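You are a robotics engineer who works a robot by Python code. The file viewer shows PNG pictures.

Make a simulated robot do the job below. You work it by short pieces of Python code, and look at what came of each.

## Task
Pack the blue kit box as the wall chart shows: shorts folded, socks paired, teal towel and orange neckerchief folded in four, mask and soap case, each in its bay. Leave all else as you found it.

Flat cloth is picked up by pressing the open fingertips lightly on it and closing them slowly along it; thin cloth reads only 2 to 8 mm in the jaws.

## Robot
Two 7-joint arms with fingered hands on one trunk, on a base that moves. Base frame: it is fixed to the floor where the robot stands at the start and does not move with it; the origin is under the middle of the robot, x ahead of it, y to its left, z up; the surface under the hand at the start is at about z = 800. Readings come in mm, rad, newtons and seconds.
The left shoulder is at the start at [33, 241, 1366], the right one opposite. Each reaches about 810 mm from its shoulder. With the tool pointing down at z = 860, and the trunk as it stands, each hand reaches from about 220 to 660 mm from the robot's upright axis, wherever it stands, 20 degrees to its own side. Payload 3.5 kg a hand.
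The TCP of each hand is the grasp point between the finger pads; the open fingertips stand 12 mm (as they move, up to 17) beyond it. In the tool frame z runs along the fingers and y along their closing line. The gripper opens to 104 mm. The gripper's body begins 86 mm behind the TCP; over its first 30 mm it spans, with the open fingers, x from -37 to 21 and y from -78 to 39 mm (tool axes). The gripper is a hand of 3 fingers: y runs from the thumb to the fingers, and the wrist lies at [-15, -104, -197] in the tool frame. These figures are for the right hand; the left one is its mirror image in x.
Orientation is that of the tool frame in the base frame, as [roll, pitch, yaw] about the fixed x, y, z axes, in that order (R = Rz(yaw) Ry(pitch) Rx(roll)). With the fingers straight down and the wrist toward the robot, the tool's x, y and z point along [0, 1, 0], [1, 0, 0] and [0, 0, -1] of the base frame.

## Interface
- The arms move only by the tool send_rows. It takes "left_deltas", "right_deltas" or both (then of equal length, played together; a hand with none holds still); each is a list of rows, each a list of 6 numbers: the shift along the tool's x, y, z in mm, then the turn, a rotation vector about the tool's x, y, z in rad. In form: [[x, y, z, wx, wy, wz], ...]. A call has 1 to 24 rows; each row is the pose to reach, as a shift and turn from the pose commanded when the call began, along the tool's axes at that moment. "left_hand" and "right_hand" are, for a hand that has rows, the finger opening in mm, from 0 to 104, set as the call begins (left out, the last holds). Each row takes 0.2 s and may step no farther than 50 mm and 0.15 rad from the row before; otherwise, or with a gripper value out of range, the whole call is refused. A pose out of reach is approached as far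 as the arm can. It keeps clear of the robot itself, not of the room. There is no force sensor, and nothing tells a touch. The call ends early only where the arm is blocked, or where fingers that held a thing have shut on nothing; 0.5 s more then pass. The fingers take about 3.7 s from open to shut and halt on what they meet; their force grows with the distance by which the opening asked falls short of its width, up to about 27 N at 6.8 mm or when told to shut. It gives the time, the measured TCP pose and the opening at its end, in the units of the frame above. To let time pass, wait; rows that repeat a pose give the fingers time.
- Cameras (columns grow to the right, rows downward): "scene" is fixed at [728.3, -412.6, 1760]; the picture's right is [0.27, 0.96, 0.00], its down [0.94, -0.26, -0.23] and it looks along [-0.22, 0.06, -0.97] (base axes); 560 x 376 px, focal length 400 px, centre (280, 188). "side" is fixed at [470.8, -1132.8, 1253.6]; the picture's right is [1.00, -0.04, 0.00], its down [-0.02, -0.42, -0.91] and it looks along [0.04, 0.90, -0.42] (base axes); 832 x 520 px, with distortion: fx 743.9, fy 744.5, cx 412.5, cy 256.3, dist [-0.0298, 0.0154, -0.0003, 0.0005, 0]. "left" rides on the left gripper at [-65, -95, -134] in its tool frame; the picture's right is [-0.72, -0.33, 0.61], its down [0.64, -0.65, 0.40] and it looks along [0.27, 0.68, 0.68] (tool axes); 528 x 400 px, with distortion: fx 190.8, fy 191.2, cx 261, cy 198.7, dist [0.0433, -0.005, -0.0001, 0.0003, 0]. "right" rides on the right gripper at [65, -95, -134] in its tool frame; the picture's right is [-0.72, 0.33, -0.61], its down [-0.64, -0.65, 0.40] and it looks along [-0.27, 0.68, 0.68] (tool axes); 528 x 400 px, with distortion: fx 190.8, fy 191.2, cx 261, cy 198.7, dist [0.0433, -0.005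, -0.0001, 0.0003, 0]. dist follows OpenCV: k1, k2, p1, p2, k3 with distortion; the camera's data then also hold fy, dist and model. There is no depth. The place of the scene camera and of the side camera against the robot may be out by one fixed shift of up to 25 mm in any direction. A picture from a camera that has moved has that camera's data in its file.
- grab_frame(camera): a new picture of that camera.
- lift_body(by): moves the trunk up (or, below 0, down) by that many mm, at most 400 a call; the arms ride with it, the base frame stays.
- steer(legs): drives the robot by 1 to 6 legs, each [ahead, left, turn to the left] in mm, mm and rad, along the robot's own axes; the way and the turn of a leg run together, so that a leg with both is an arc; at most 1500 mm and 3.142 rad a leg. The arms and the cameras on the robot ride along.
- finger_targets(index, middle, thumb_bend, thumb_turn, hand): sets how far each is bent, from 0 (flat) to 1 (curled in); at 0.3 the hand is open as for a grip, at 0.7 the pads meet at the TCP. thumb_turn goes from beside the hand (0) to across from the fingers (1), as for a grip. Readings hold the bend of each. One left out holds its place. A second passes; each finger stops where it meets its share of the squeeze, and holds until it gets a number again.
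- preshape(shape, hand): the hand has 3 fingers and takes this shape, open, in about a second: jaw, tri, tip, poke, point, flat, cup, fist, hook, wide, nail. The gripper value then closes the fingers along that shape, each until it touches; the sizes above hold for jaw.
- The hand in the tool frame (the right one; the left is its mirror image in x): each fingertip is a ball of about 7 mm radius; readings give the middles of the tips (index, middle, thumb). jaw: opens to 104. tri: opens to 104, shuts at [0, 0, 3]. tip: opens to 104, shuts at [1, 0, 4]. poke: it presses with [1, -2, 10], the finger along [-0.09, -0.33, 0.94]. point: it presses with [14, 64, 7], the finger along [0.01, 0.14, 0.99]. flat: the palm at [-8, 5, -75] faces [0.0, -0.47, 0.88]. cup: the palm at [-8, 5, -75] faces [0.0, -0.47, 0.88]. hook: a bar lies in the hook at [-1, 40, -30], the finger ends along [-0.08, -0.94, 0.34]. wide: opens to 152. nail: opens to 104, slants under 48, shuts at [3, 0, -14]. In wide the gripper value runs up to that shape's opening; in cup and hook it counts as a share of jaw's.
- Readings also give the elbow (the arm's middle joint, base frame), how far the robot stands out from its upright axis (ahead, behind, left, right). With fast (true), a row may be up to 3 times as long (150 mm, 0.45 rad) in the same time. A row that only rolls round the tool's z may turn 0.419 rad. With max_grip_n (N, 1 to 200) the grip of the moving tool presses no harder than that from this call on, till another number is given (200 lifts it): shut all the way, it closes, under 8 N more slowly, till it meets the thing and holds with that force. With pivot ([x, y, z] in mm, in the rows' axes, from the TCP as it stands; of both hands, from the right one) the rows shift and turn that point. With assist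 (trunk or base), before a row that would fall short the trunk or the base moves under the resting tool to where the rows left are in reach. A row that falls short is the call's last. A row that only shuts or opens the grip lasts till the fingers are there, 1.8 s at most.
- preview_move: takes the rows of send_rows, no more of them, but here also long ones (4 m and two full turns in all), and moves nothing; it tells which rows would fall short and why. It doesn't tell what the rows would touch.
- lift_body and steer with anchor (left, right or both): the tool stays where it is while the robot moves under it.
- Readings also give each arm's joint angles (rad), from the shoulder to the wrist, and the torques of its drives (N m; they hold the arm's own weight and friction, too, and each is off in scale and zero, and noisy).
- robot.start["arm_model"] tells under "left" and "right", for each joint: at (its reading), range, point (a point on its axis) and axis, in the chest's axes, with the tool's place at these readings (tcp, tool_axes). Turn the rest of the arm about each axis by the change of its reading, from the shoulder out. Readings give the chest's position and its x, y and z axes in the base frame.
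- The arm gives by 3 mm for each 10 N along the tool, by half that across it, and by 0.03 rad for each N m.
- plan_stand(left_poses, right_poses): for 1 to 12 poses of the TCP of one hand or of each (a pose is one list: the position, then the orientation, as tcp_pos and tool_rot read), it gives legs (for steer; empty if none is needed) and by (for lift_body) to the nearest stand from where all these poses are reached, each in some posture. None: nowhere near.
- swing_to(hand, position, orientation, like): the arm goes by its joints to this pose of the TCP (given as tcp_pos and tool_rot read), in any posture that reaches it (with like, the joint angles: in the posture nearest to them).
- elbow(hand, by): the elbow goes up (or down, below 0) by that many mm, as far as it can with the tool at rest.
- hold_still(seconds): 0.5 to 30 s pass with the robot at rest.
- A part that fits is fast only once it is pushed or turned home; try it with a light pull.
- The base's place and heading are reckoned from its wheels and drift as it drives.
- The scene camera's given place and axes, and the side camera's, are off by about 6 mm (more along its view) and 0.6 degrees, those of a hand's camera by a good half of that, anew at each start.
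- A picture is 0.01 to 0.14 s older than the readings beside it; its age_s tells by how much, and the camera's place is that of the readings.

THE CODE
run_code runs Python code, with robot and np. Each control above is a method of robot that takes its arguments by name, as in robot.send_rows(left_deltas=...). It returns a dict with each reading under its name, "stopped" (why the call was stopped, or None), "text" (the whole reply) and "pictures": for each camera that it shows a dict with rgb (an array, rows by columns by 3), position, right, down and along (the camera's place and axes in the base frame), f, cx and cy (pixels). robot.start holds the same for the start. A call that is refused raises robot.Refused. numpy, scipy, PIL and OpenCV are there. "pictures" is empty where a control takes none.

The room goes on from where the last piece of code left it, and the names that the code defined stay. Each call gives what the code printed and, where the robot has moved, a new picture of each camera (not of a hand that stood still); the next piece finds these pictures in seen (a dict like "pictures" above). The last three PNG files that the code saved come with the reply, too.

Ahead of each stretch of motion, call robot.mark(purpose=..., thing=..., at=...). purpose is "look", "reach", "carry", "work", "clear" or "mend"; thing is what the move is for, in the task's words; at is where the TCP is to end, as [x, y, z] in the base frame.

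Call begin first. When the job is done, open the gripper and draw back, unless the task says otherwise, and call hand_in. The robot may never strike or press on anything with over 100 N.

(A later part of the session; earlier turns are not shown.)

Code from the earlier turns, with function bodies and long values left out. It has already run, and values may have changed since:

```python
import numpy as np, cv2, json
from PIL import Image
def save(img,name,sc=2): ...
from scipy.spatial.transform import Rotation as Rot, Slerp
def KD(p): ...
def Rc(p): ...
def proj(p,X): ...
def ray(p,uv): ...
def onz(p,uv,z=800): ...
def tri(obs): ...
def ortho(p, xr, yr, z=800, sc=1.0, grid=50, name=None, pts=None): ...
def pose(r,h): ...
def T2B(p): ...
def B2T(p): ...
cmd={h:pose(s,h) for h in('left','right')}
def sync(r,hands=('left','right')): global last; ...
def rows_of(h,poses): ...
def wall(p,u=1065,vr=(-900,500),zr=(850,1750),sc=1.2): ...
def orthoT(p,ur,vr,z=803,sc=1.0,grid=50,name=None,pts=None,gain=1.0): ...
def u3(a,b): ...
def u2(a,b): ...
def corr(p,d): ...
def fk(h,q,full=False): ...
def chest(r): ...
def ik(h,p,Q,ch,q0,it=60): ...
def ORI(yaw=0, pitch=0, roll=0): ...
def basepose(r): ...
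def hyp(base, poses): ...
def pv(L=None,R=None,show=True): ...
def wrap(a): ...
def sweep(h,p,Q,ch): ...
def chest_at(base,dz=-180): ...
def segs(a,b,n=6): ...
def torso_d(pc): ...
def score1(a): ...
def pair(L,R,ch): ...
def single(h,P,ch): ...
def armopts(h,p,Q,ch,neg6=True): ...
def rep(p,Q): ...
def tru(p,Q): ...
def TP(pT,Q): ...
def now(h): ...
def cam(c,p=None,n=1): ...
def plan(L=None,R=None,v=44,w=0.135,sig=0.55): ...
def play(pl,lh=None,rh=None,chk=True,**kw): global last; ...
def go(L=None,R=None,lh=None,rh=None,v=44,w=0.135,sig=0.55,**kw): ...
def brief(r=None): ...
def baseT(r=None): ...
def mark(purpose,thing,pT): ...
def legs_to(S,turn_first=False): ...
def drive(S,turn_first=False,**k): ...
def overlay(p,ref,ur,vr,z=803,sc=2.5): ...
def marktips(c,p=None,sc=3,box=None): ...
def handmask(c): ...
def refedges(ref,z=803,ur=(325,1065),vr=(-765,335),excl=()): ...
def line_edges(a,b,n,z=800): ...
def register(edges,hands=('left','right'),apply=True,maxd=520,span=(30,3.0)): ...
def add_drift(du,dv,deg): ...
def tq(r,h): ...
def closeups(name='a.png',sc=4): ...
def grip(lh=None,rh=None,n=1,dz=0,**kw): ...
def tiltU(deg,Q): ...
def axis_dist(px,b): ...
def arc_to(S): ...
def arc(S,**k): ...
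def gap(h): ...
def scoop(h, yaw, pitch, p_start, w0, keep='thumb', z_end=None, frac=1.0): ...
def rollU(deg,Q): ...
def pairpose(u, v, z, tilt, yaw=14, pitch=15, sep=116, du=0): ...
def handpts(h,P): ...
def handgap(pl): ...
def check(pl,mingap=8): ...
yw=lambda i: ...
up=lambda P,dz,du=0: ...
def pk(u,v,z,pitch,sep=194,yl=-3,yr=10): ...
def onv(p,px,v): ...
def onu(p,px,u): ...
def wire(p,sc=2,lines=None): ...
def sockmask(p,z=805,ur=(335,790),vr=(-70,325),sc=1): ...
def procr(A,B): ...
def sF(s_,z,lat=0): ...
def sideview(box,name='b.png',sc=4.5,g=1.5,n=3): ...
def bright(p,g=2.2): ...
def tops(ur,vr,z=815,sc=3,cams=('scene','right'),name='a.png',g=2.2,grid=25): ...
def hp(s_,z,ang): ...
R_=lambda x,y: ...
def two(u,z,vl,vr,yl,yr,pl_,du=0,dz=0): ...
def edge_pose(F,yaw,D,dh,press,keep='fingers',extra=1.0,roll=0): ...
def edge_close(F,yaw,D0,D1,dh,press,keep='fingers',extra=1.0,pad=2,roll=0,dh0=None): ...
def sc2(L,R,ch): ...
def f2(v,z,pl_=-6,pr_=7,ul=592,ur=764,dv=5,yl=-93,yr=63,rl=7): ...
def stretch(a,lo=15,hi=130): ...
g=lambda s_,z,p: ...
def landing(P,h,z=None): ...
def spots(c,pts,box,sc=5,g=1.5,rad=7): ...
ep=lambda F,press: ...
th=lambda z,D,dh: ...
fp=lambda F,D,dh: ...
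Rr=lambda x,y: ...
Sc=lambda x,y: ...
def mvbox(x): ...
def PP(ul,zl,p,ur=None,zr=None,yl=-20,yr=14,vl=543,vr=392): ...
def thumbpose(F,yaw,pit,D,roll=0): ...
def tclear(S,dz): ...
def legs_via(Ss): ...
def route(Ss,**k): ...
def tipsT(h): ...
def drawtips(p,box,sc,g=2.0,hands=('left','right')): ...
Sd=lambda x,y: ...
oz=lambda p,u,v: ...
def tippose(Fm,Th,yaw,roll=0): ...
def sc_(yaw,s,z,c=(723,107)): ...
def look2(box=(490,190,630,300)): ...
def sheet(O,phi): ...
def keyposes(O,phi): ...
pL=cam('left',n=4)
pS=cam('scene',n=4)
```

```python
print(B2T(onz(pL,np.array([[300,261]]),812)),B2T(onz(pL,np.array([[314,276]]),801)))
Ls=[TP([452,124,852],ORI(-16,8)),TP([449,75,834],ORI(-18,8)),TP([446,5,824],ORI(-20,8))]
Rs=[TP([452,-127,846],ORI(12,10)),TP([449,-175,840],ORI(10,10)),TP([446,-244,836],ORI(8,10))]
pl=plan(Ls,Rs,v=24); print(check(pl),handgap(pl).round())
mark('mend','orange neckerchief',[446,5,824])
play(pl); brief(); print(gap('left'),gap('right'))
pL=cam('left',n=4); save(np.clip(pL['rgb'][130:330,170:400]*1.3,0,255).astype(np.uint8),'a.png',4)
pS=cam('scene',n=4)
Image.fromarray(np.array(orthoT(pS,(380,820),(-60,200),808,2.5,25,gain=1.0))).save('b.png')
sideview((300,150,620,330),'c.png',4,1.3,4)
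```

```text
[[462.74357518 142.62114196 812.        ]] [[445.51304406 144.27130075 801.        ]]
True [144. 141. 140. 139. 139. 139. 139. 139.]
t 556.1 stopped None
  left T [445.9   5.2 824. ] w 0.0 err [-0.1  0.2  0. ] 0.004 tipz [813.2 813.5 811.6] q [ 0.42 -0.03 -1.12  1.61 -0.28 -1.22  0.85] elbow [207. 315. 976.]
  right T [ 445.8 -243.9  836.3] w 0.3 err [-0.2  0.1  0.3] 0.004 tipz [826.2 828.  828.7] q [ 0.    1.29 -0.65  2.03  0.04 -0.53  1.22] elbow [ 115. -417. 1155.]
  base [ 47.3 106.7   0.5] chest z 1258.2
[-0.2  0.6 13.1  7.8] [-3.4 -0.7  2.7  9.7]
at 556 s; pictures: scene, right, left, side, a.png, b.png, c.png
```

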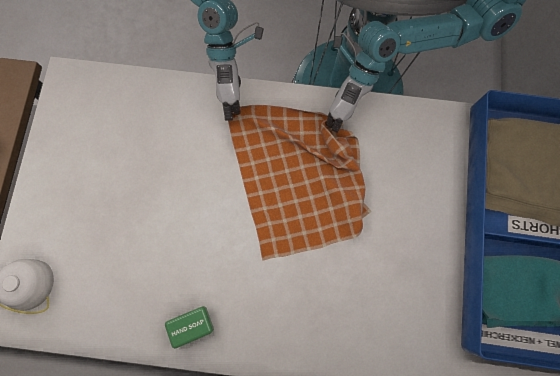

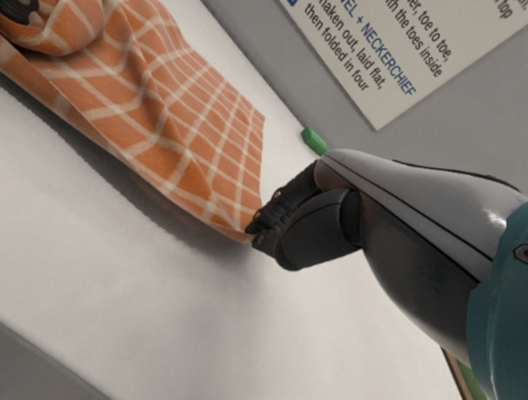

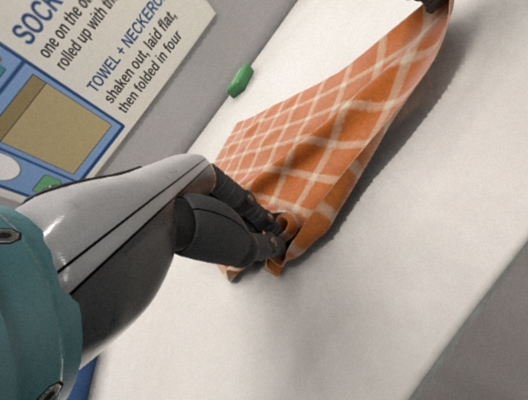

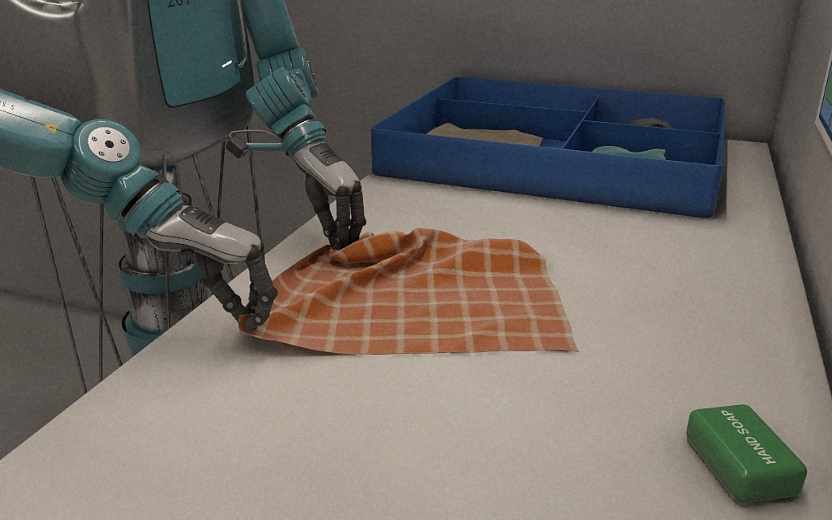

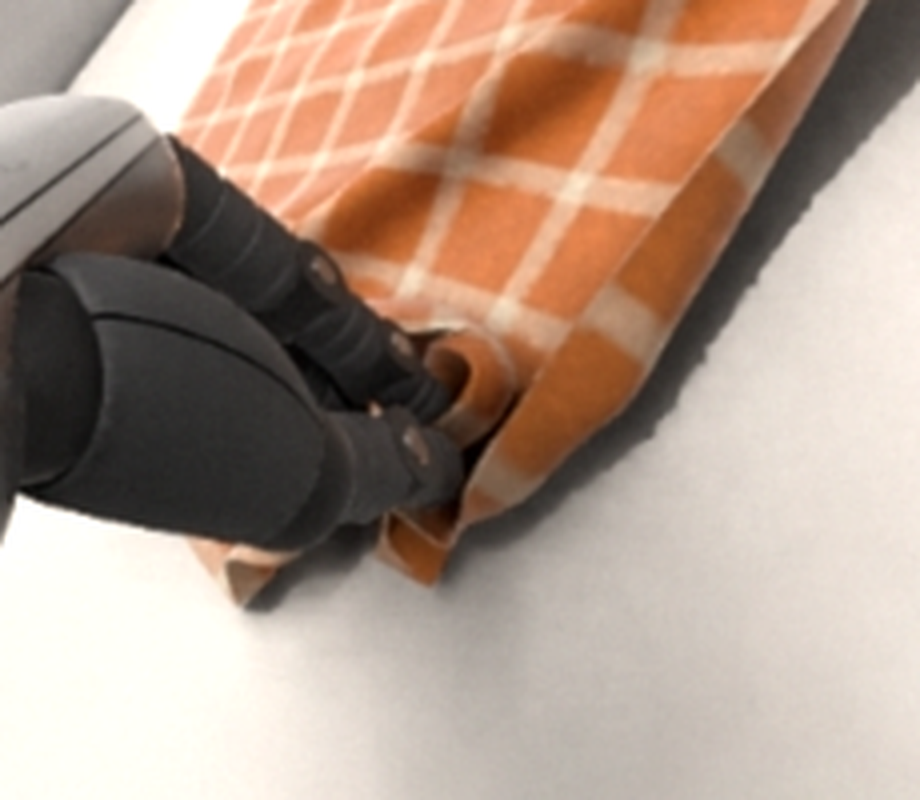

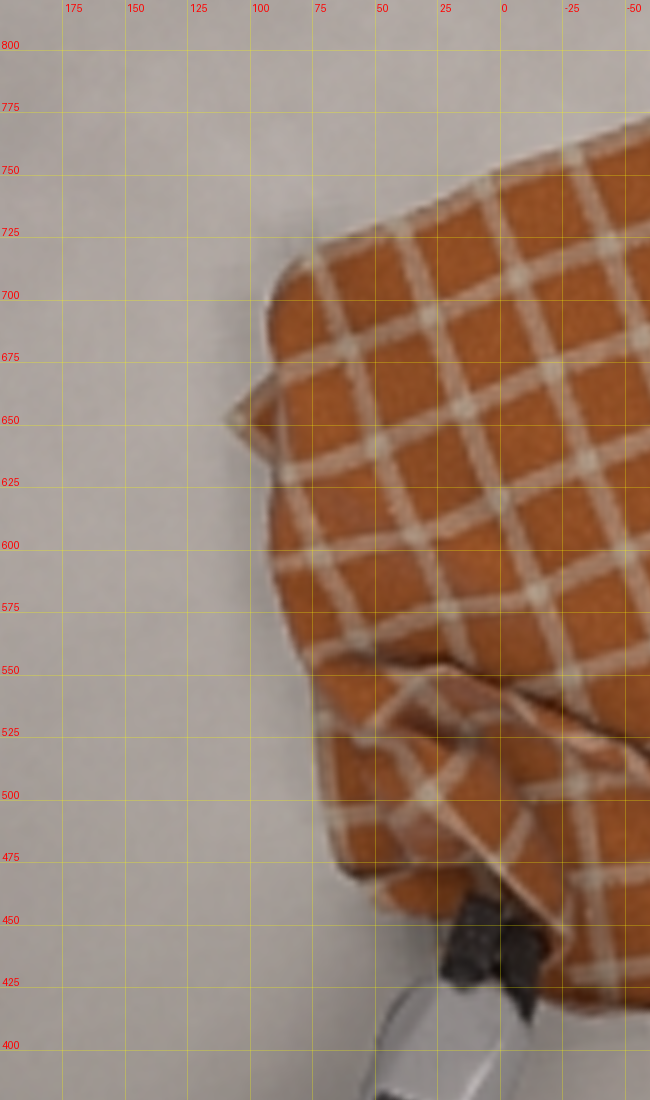

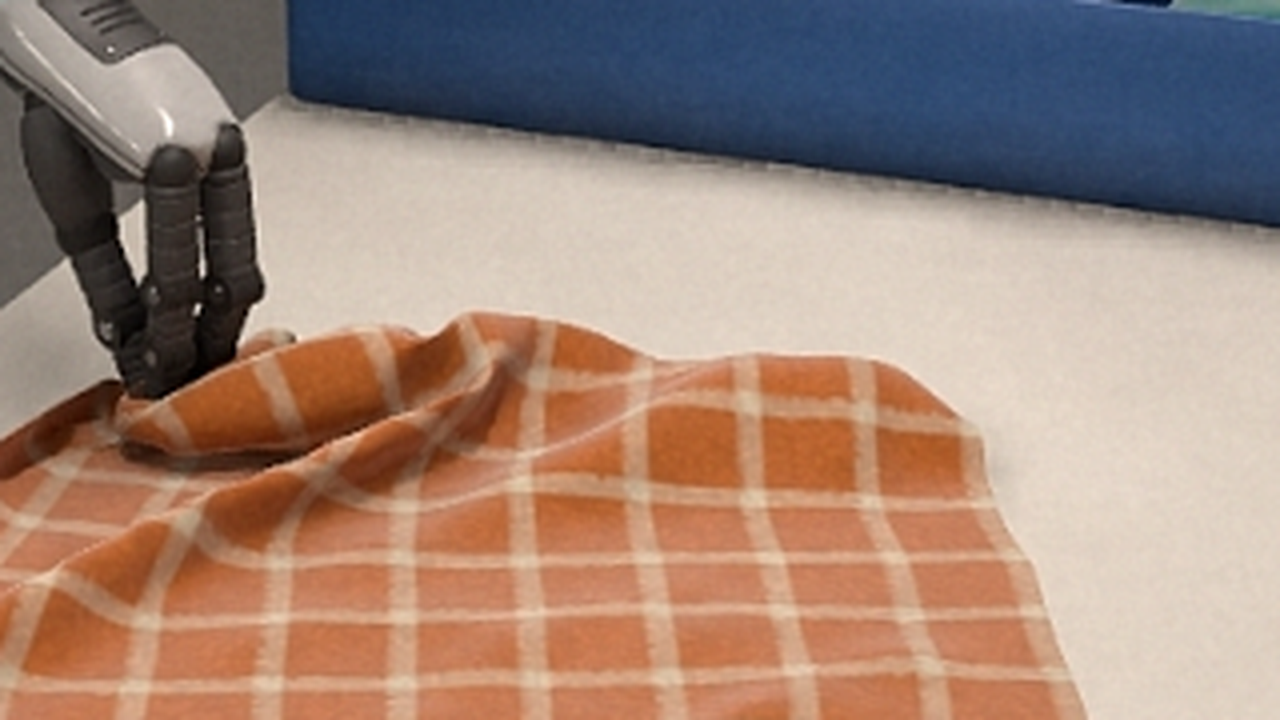

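```python
mark('mend','orange neckerchief',[445,30,885])
r=go(L=[TP([446,5,829],ORI(-20,8)),TP([446,5,850],ORI(-20,8)),TP([440,25,885],ORI(-20,8))],lh=54,v=[2.5,9,25])
brief(); print(gap('left'),gap('right'))
pL=cam('left',n=4); save(np.clip(pL['rgb'][130:330,170:400]*1.2,0,255).astype(np.uint8),'a.png',4)
pS=cam('scene',n=4)
Image.fromarray(np.hstack([np.array(orthoT(p,(400,580),(-60,120),806,4,20,gain=g)) for p,g in((pS,1.3),(pL,1.1))])).save('b.png')
sideview((290,190,470,290),'c.png',7,1.3,4)
```

```text
t 558.9 stopped None
  left T [439.4  25.3 885.1] w 53.8 err [-0.6  0.3  0.1] 0.006 tipz [879.2 879.3 871. ] q [ 0.44  0.01 -1.08  1.85 -0.22 -1.42  0.77] elbow [215. 329. 978.]
  right T [ 445.8 -243.8  836.3] w 0.3 err [-0.2  0.2  0.3] 0.004 tipz [826.2 828.  828.7] q [ 0.    1.29 -0.65  2.03  0.04 -0.53  1.22] elbow [ 115. -417. 1155.]
  base [ 47.4 106.6   0.5] chest z 1258.3
[55.5 55.9 69.2 69. ] [-3.4 -0.7  2.7  9.7]
at 559 s; pictures: scene, left, side, a.png, b.png, c.png
```

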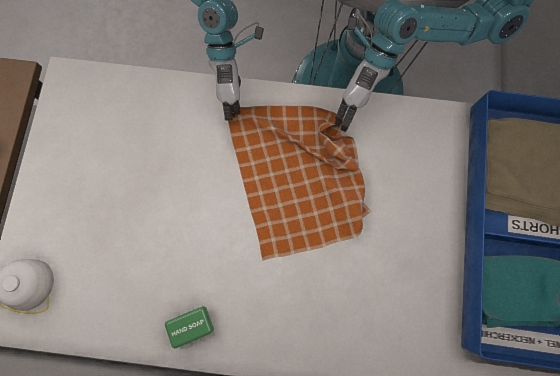

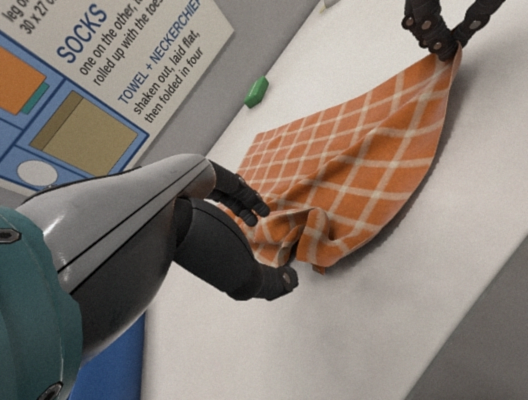

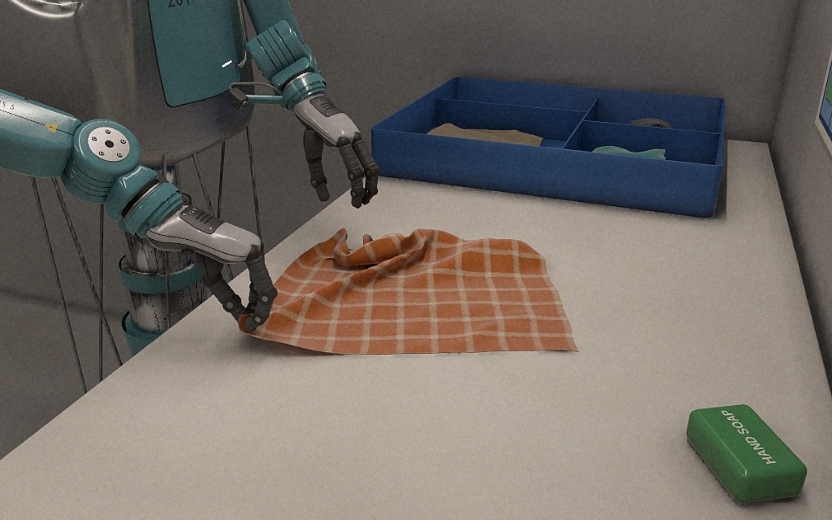

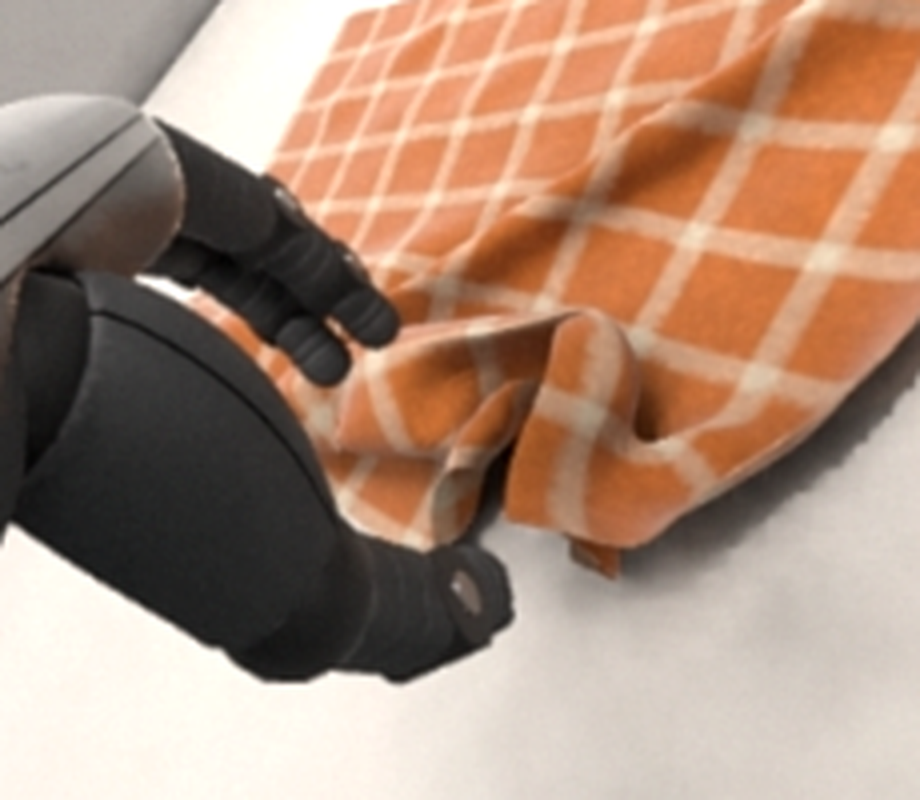

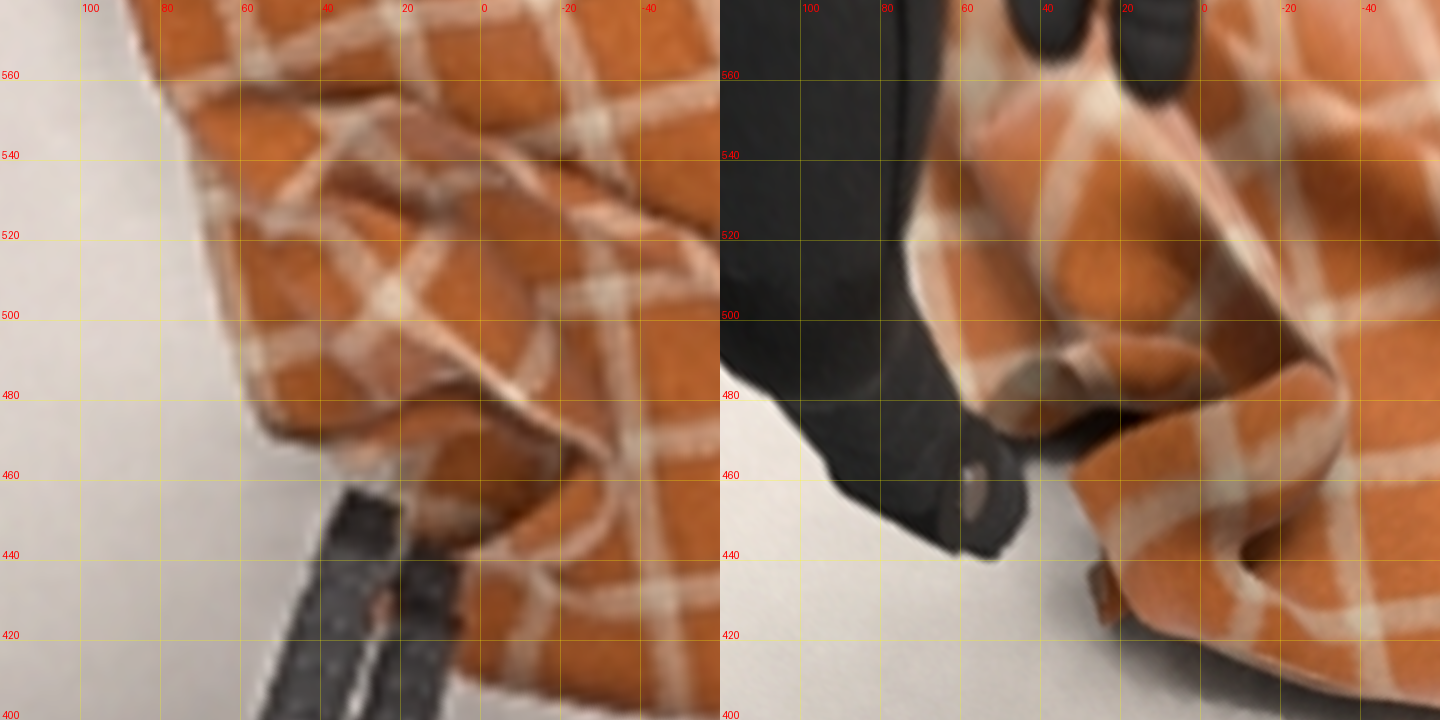

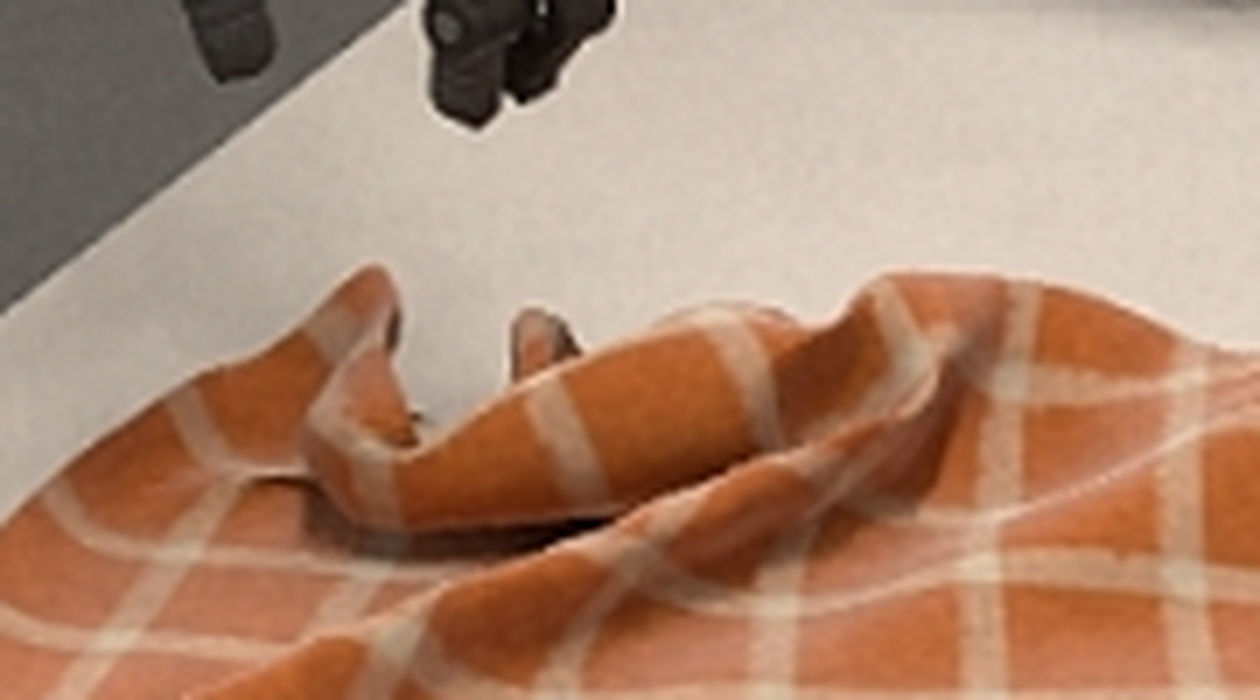

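```python
pS=cam('scene',n=4)
Image.fromarray(np.array(orthoT(pS,(380,900),(-330,130),803,2,25,gain=1.2))).save('a.png')
K1=B2T(onz(pS,np.array([[261.8,260]]),803))[0]; print(K1)
for yl,yr in((-73,-73),(-73,-55),(-60,-45),(-45,-35)):
    L=edge_pose([790,-125,811.5],yl,58,-2.8,3.4,'thumb',-1); R=edge_pose([450,-225,811.5],yr,58,-2.8,3.4,'thumb',-1)
    res=[]
    for hd in(-30,-40,-50,-60):
        for u in(60,90,120):
            for v in(-150,-75,0,75):
                for dz in(-110,-180):
                    s=sc2(L,R,chest_at((u,v,hd),dz))
                    if isinstance(s,tuple) and isinstance(s[0],(int,float,np.integer)): res.append((s[0],(u,v,hd),dz,np.round(tclear((u,v,hd),dz))))
    res.sort(key=lambda x:-x[0]); print(yl,yr,res[:6])
```

```text
[ 797.2457758  -133.80116832  803.        ]
-73 -73 [(71, (120, 75, -50), -180, array([104, 249])), (69, (120, 0, -40), -180, array([ 98, 305])), (62, (90, 0, -40), -180, array([124, 320])), (59, (120, -75, -30), -180, array([ 94, 365])), (56, (90, 75, -50), -180, array([130, 265])), (54, (120, 75, -40), -180, array([ 98, 240]))]
-73 -55 [(81, (120, 0, -40), -180, array([ 98, 305])), (79, (120, 75, -50), -180, array([104, 249])), (73, (90, 0, -40), -180, array([124, 320])), (69, (90, 75, -50), -180, array([130, 265])), (59, (120, 0, -50), -180, array([104, 313])), (55, (120, -75, -40), -110, array([146, 382]))]
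-60 -45 [(87, (120, 0, -40), -180, array([ 98, 305])), (85, (120, 75, -40), -180, array([ 98, 240])), (83, (120, 75, -50), -180, array([104, 249])), (80, (90, 0, -40), -180, array([124, 320])), (76, (90, -75, -30), -180, array([119, 377])), (76, (120, 0, -30), -180, array([ 94, 297]))]
-45 -35 [(110, (120, 75, -40), -180, array([ 98, 240])), (88, (120, 0, -30), -180, array([ 94, 297])), (88, (120, 0, -40), -180, array([ 98, 305])), (87, (120, 75, -50), -180, array([104, 249])), (85, (120, 0, -40), -110, array([146, 316])), (84, (90, 0, -40), -180, array([124, 320]))]
at 559 s; pictures: a.png
```

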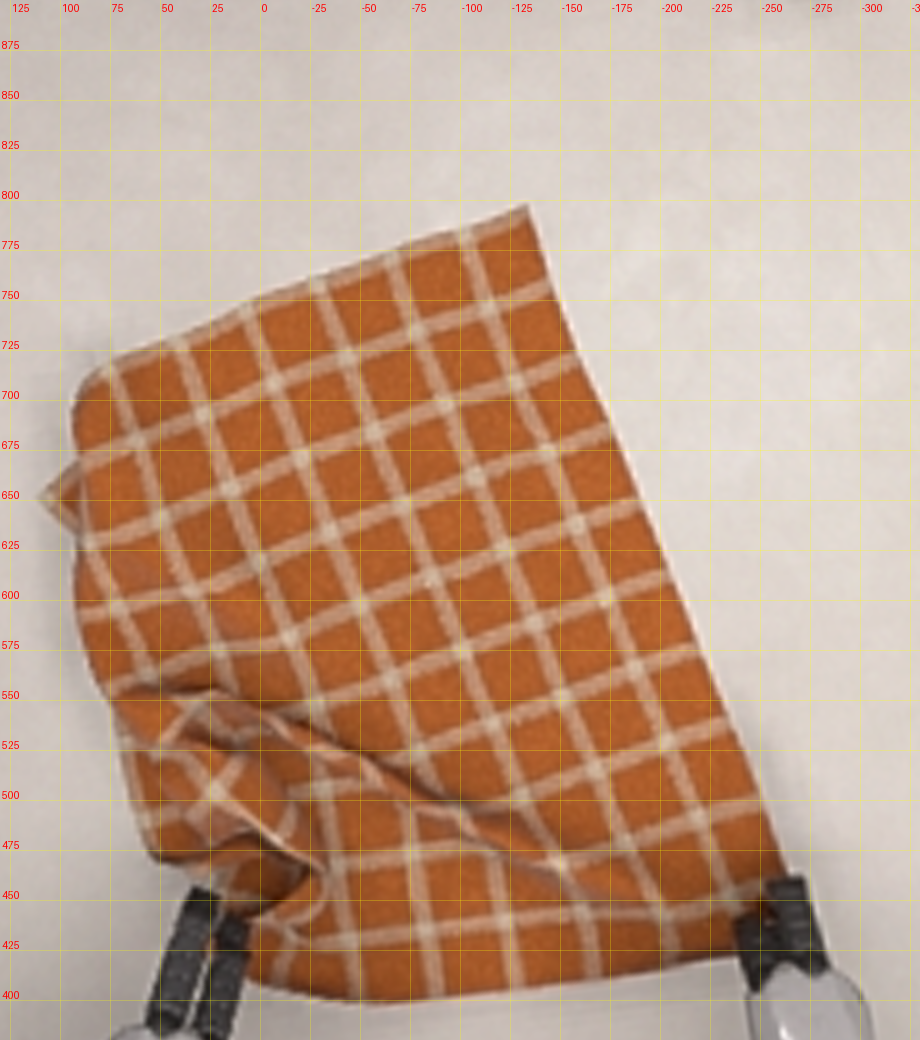

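```python
S=(100,35,-42)
def rel2(P,S):
    # pose that, held now relative to the base, becomes P once the base stands at S
    b=baseT(); a=np.radians(b[2]-S[2]); Rz=Rot.from_euler('z',a)
    p,Q=tru(*P); pT=B2T(p); q=Rz.apply(pT-[S[0],S[1],0])+[b[0],b[1],0]
    return TP(q,Rz*Q)
Lh=up(edge_pose([767,-108,811.5],-69,58,-2.8,3.4,'thumb',-1),130); Rh=up(edge_pose([432,-235,811.5],-62,58,-2.8,3.4,'thumb',-1),130)
for P in(Lh,Rh): print(B2T(rel2(P,S)[0]).round())
print(sc2(rel2(Lh,S),rel2(Rh,S),chest_at(baseT(),-110)), sc2(Lh,Rh,chest_at(S,-110)), sc2(up(Lh,-130),up(Rh,-130),chest_at(S,-170)), sc2(up(Lh,-130),up(Rh,-130),chest_at(S,-130)))
mark('mend','orange neckerchief',[428,-252,818])
go(R=[TP([428,-252,818],ORI(10,8))],v=14)
r=go(R=[TP([428,-252,822],ORI(10,8)),TP([426,-252,850],ORI(10,8)),TP([430,-235,890],ORI(4,6))],rh=54,v=[1.6,12,30])
brief()
pR=cam('right',n=4); save(np.clip(pR['rgb'][130:330,130:360]*1.2,0,255).astype(np.uint8),'a.png',4)
pS=cam('scene',n=4)
Image.fromarray(np.array(orthoT(pS,(370,850),(-330,130),803,2,25,gain=1.2))).save('b.png')
```

```text
[664. 435. 939.]
[503. 119. 939.]
(86, 154, 86, 186) (86, 154, 86, 186) (85, 123, 85, 186) (83, 86, 83, 153)
t 563.6 stopped None
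  left T [439.4  25.3 884.8] w 53.8 err [-0.6  0.3 -0.2] 0.004 tipz [878.9 879.1 870.7] q [ 0.44  0.01 -1.08  1.85 -0.22 -1.42  0.77] elbow [215. 329. 978.]
  right T [ 430.  -235.2  890.2] w 54.1 err [-0.  -0.2  0.2] 0.003 tipz [882.4 882.4 876. ] q [ 0.03  1.44 -0.6   2.25  0.24 -0.74  1.25] elbow [ 121. -429. 1199.]
  base [ 47.4 106.6   0.5] chest z 1258.3
at 564 s; pictures: scene, right, side, a.png, b.png
```

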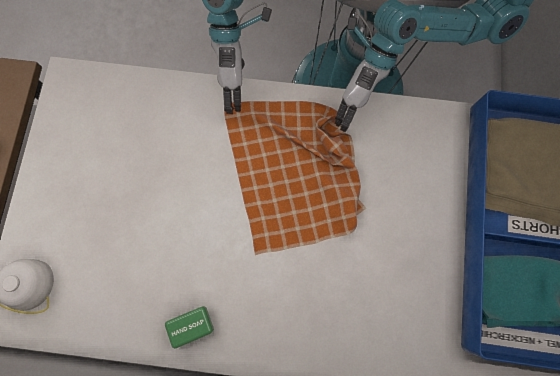

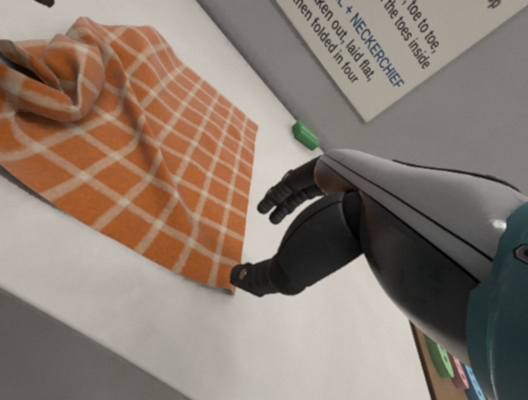

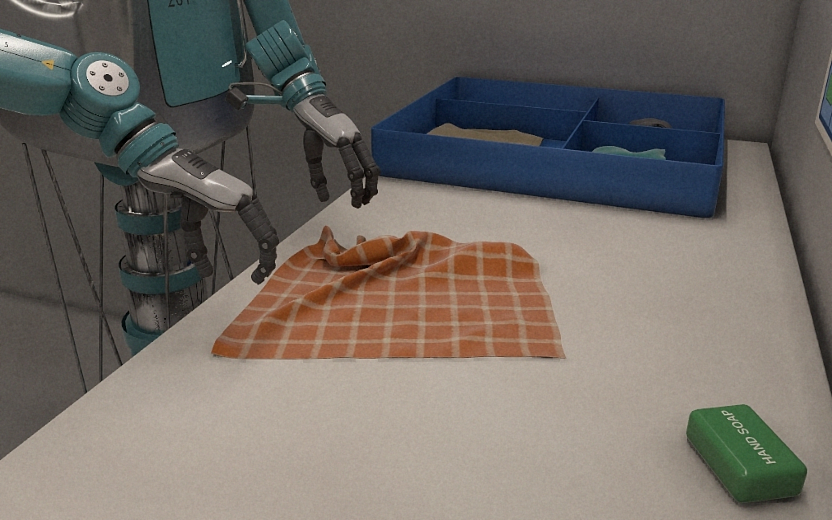

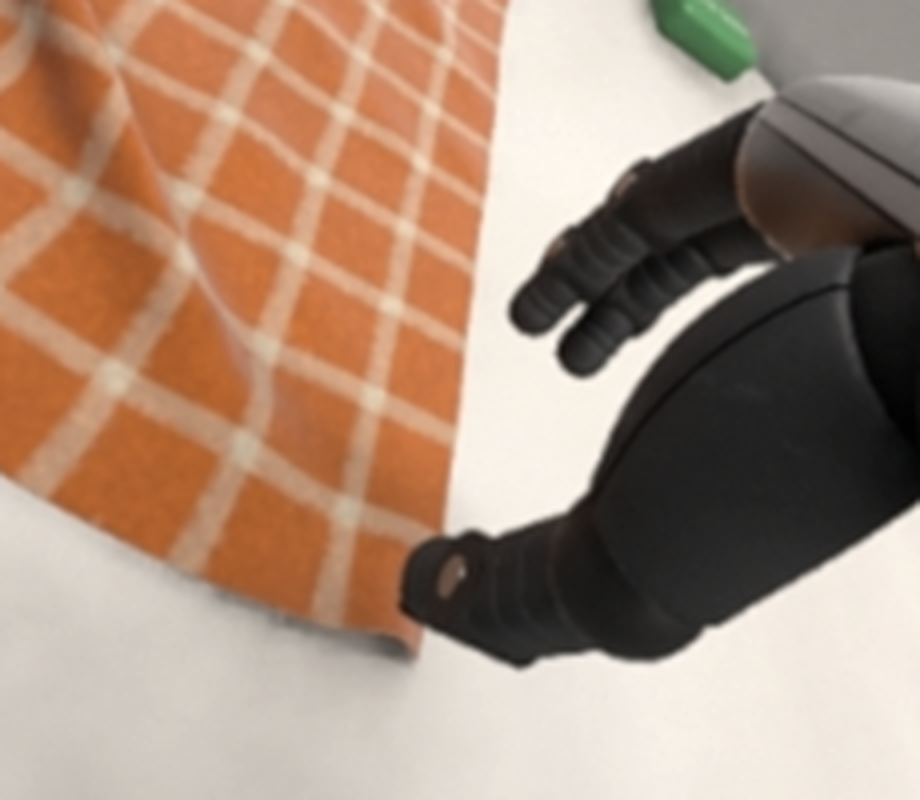

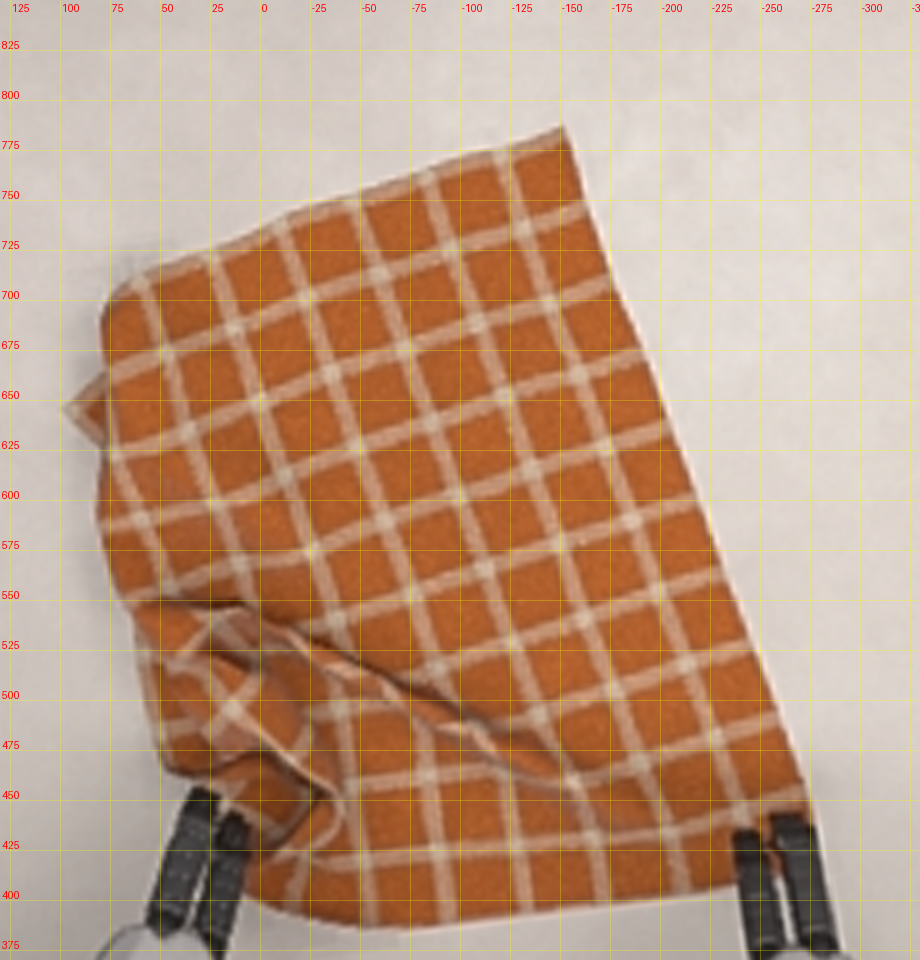

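```python
S=(100,20,-42)
b=baseT()
for t in(0,.33,.66,1):
    s=b+(np.array(S)-b)*t; print(s.round(),sc2(cmd['left'],cmd['right'],chest_at(s,-110)),tclear(s,-110))
K1=np.array([787,-152,0.]);K3=np.array([417,-283,0.]); e=(K1-K3)/np.linalg.norm(K1-K3); nin=np.array([-e[1],e[0],0]); yE=np.degrees(np.arctan2(-nin[1],-nin[0])); print(yE)
FL=K1-e*22+nin*36+[0,0,811.5]; FR=K3+e*22+nin*36+[0,0,811.5]
L=edge_pose(FL,yE,58,-2.8,3.4,'thumb',-1); R=edge_pose(FR,yE,58,-2.8,3.4,'thumb',-1)
for dz in(-110,-140,-170): print(dz,sc2(L,R,chest_at(S,dz)),tclear(S,dz))
```

```text
[ 47. 107.   1.] (37, 37, 47, 130) (190, 245)
[ 65.  78. -13.] (22, 22, 62, 130) (179, 263)
[ 82.  49. -28.] (16, 16, 87, 130) (169, 285)
[100.  20. -42.] (True, False) (161, 310)
-70.50328479791796
-110 (74, 74, 77, 146) (161, 310)
-140 (79, 123, 79, 169) (141, 304)
-170 (80, 123, 80, 169) (122, 300)
at 564 s; pictures: none, as the robot has not moved
```

```python
best=[]
for lp,ly in(([600,0,895],-35),([640,0,895],-40),([620,-30,895],-40),([660,40,895],-40),([650,-20,895],-30)):
  for ry in(-10,-25):
    Lm=TP(lp,ORI(ly,2)); Rm=TP([430,-245,885],ORI(ry,2))
    sc=[sc2(Lm,Rm,chest_at(b+(np.array(S)-b)*t,-110))[0] for t in(0,.33,.66,1)]
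    print(lp,ly,ry,sc)
```

```text
[600, 0, 895] -35 -10 [46, 64, 91, 40]
[600, 0, 895] -35 -25 [42, 64, 93, 40]
[640, 0, 895] -40 -10 [46, 64, 91, 68]
[640, 0, 895] -40 -25 [42, 64, 93, 68]
[620, -30, 895] -40 -10 [43, 64, 91, 62]
[620, -30, 895] -40 -25 [42, 64, 93, 62]
[660, 40, 895] -40 -10 [46, 64, 91, 77]
[660, 40, 895] -40 -25 [42, 64, 93, 77]
[650, -20, 895] -30 -10 [22, 64, 91, 75]
[650, -20, 895] -30 -25 [22, 64, 93, 75]
at 564 s; pictures: none, as the robot has not moved
```

```python
mark('reach','orange neckerchief',B2T(L[0]))
go(L=[TP([640,0,895],ORI(-42,2))],R=[TP([432,-245,885],ORI(-22,2))],lh=44,rh=44)
r=arc(S,anchor='both'); brief()
pS=cam('scene',n=3); pD=cam('side',n=3)
save(drawtips(pS,(190,20,400,280),4,1.5),'a.png',1); save(drawtips(pD,(180,140,620,380),3,1.4),'b.png',1)
```

```text
t 572.3 stopped None
  left T [640.3  10.6 895.1] w 40.6 err [0. 0. 0.] 0.0 tipz [885.4 885.8 883.7] q [ 0.54  1.37 -0.99  2.15  0.45 -0.85  1.14] elbow [ 527.  354. 1187.]
  right T [ 437.4 -238.7  884.7] w 43.2 err [0. 0. 0.] 0.0 tipz [874.9 875.  873.8] q [ 0.67  0.21 -1.12  1.87  0.12 -1.45  0.86] elbow [  86. -337. 1013.]
  base [ 97.7  23.3 -41.2] chest z 1258.7
at 572 s; pictures: scene, right, left, side, a.png, b.png
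```

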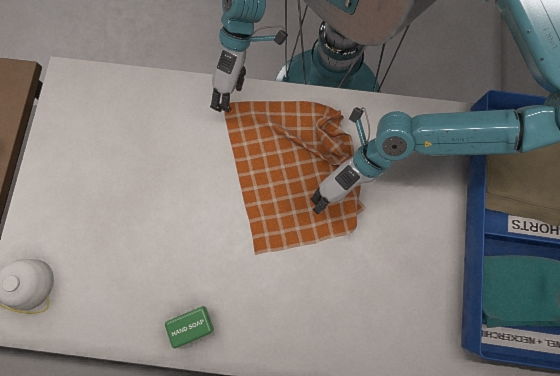

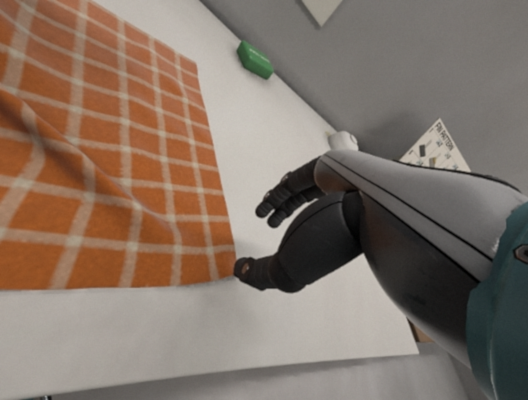

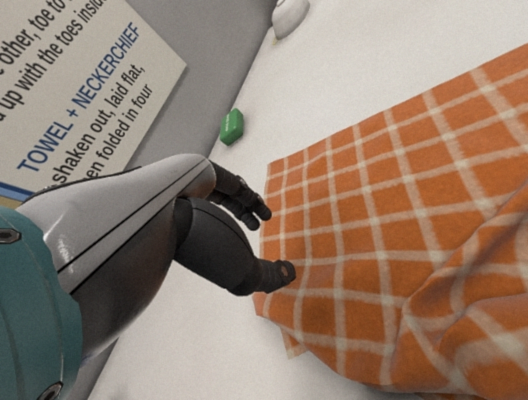

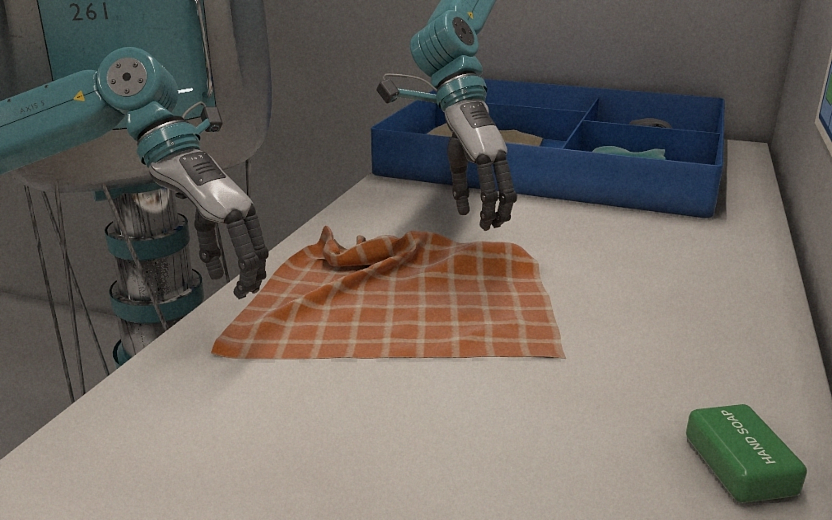

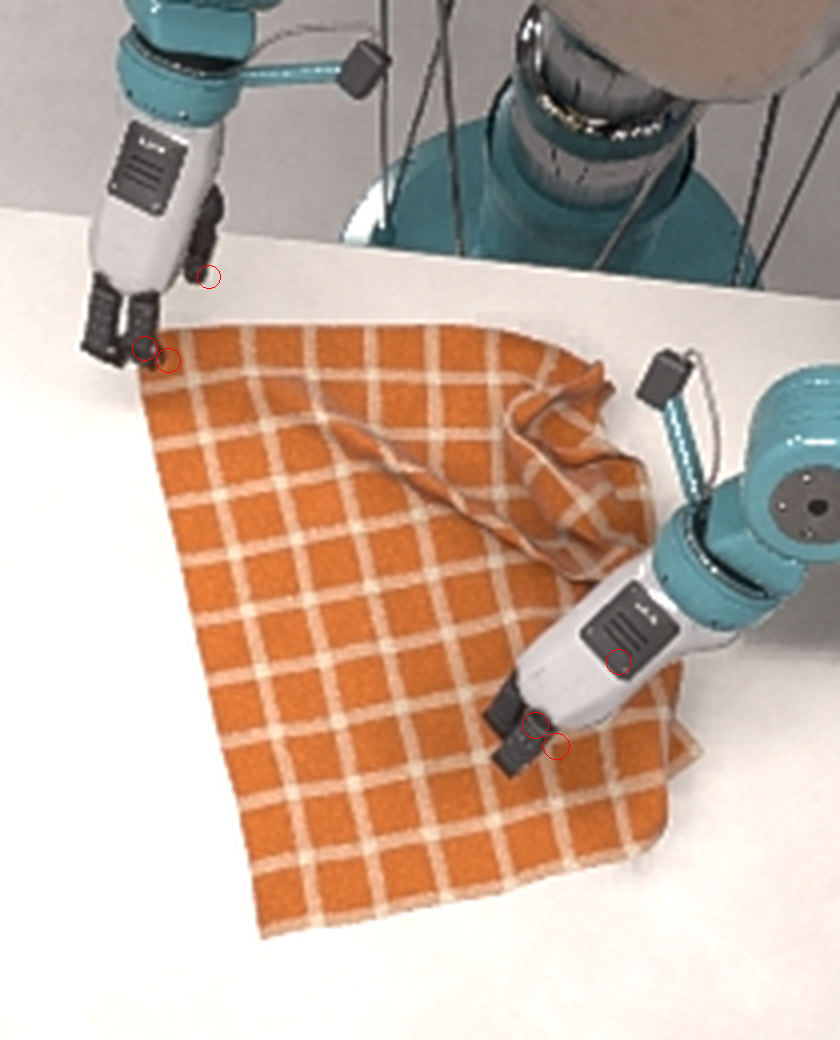

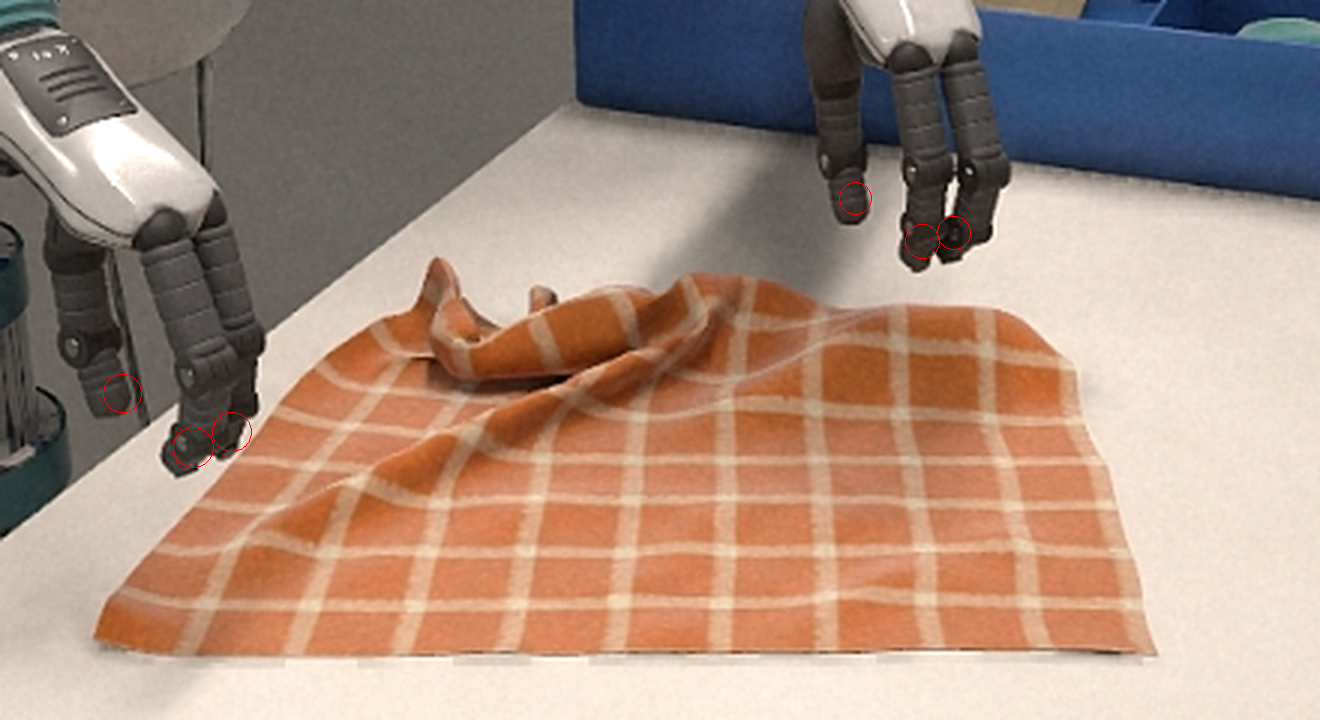

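```python
add_drift(0,0,-1.12); brief()
L=edge_pose(FL,yE,58,-2.8,3.4,'thumb',-1); R=edge_pose(FR,yE,58,-2.8,3.4,'thumb',-1)
go(L=[up(L,45)],R=[up(R,45)]); brief()
out=[]
for h,P,box in(('left',L,(190,130,400,320)),('right',R,(128,130,338,320))):
    t=landing(P,h); print(h,t.round(1)); t[:,2]=803
    out.append(spots(h,t,box,4,1.3))
save(np.hstack(out),'a.png',1)
tops((740,830),(-200,-80),803,5,('scene','left'),'b.png',1.4,10)
tops((380,470),(-320,-200),803,5,('scene','right'),'c.png',1.4,10)
```

```text
t 572.3 stopped None
  left T [640.    0.  895.1] w 40.6 err [0. 0. 0.] 0.0 tipz [885.4 885.8 883.7] q [ 0.54  1.37 -0.99  2.15  0.45 -0.85  1.14] elbow [ 533.  345. 1187.]
  right T [ 432.2 -245.3  884.7] w 43.2 err [0. 0. 0.] 0.0 tipz [874.9 875.  873.8] q [ 0.67  0.21 -1.12  1.87  0.12 -1.45  0.86] elbow [  79. -337. 1013.]
  base [ 97.7  23.3 -42.3] chest z 1258.7
t 574.4 stopped None
  left T [ 763.6 -153.1  854.3] w 40.6 err [-0.4 -0.2  0.1] 0.005 tipz [841.6 842.  846. ] q [ 1.04  0.67 -1.07  0.97  1.34 -0.82 -0.37] elbow [ 571.  145. 1123.]
  right T [ 435.5 -269.1  854.1] w 43.2 err [ 0.   0.  -0.1] 0.004 tipz [841.2 841.4 846.3] q [ 0.65 -0.05 -1.05  1.52 -0.12 -1.81  1.46] elbow [ 130. -277. 1012.]
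  base [ 97.7  23.3 -42.3] chest z 1258.9
left [[ 768.5 -181.9  803.4]
 [ 783.6 -176.2  803.8]
 [ 753.7 -124.3  808. ]]
right [[ 450.1 -294.5  803.4]
 [ 434.4 -299.9  803.5]
 [ 425.6 -241.9  808.3]]
at 574 s; pictures: scene, right, left, side, a.png, b.png, c.png
```

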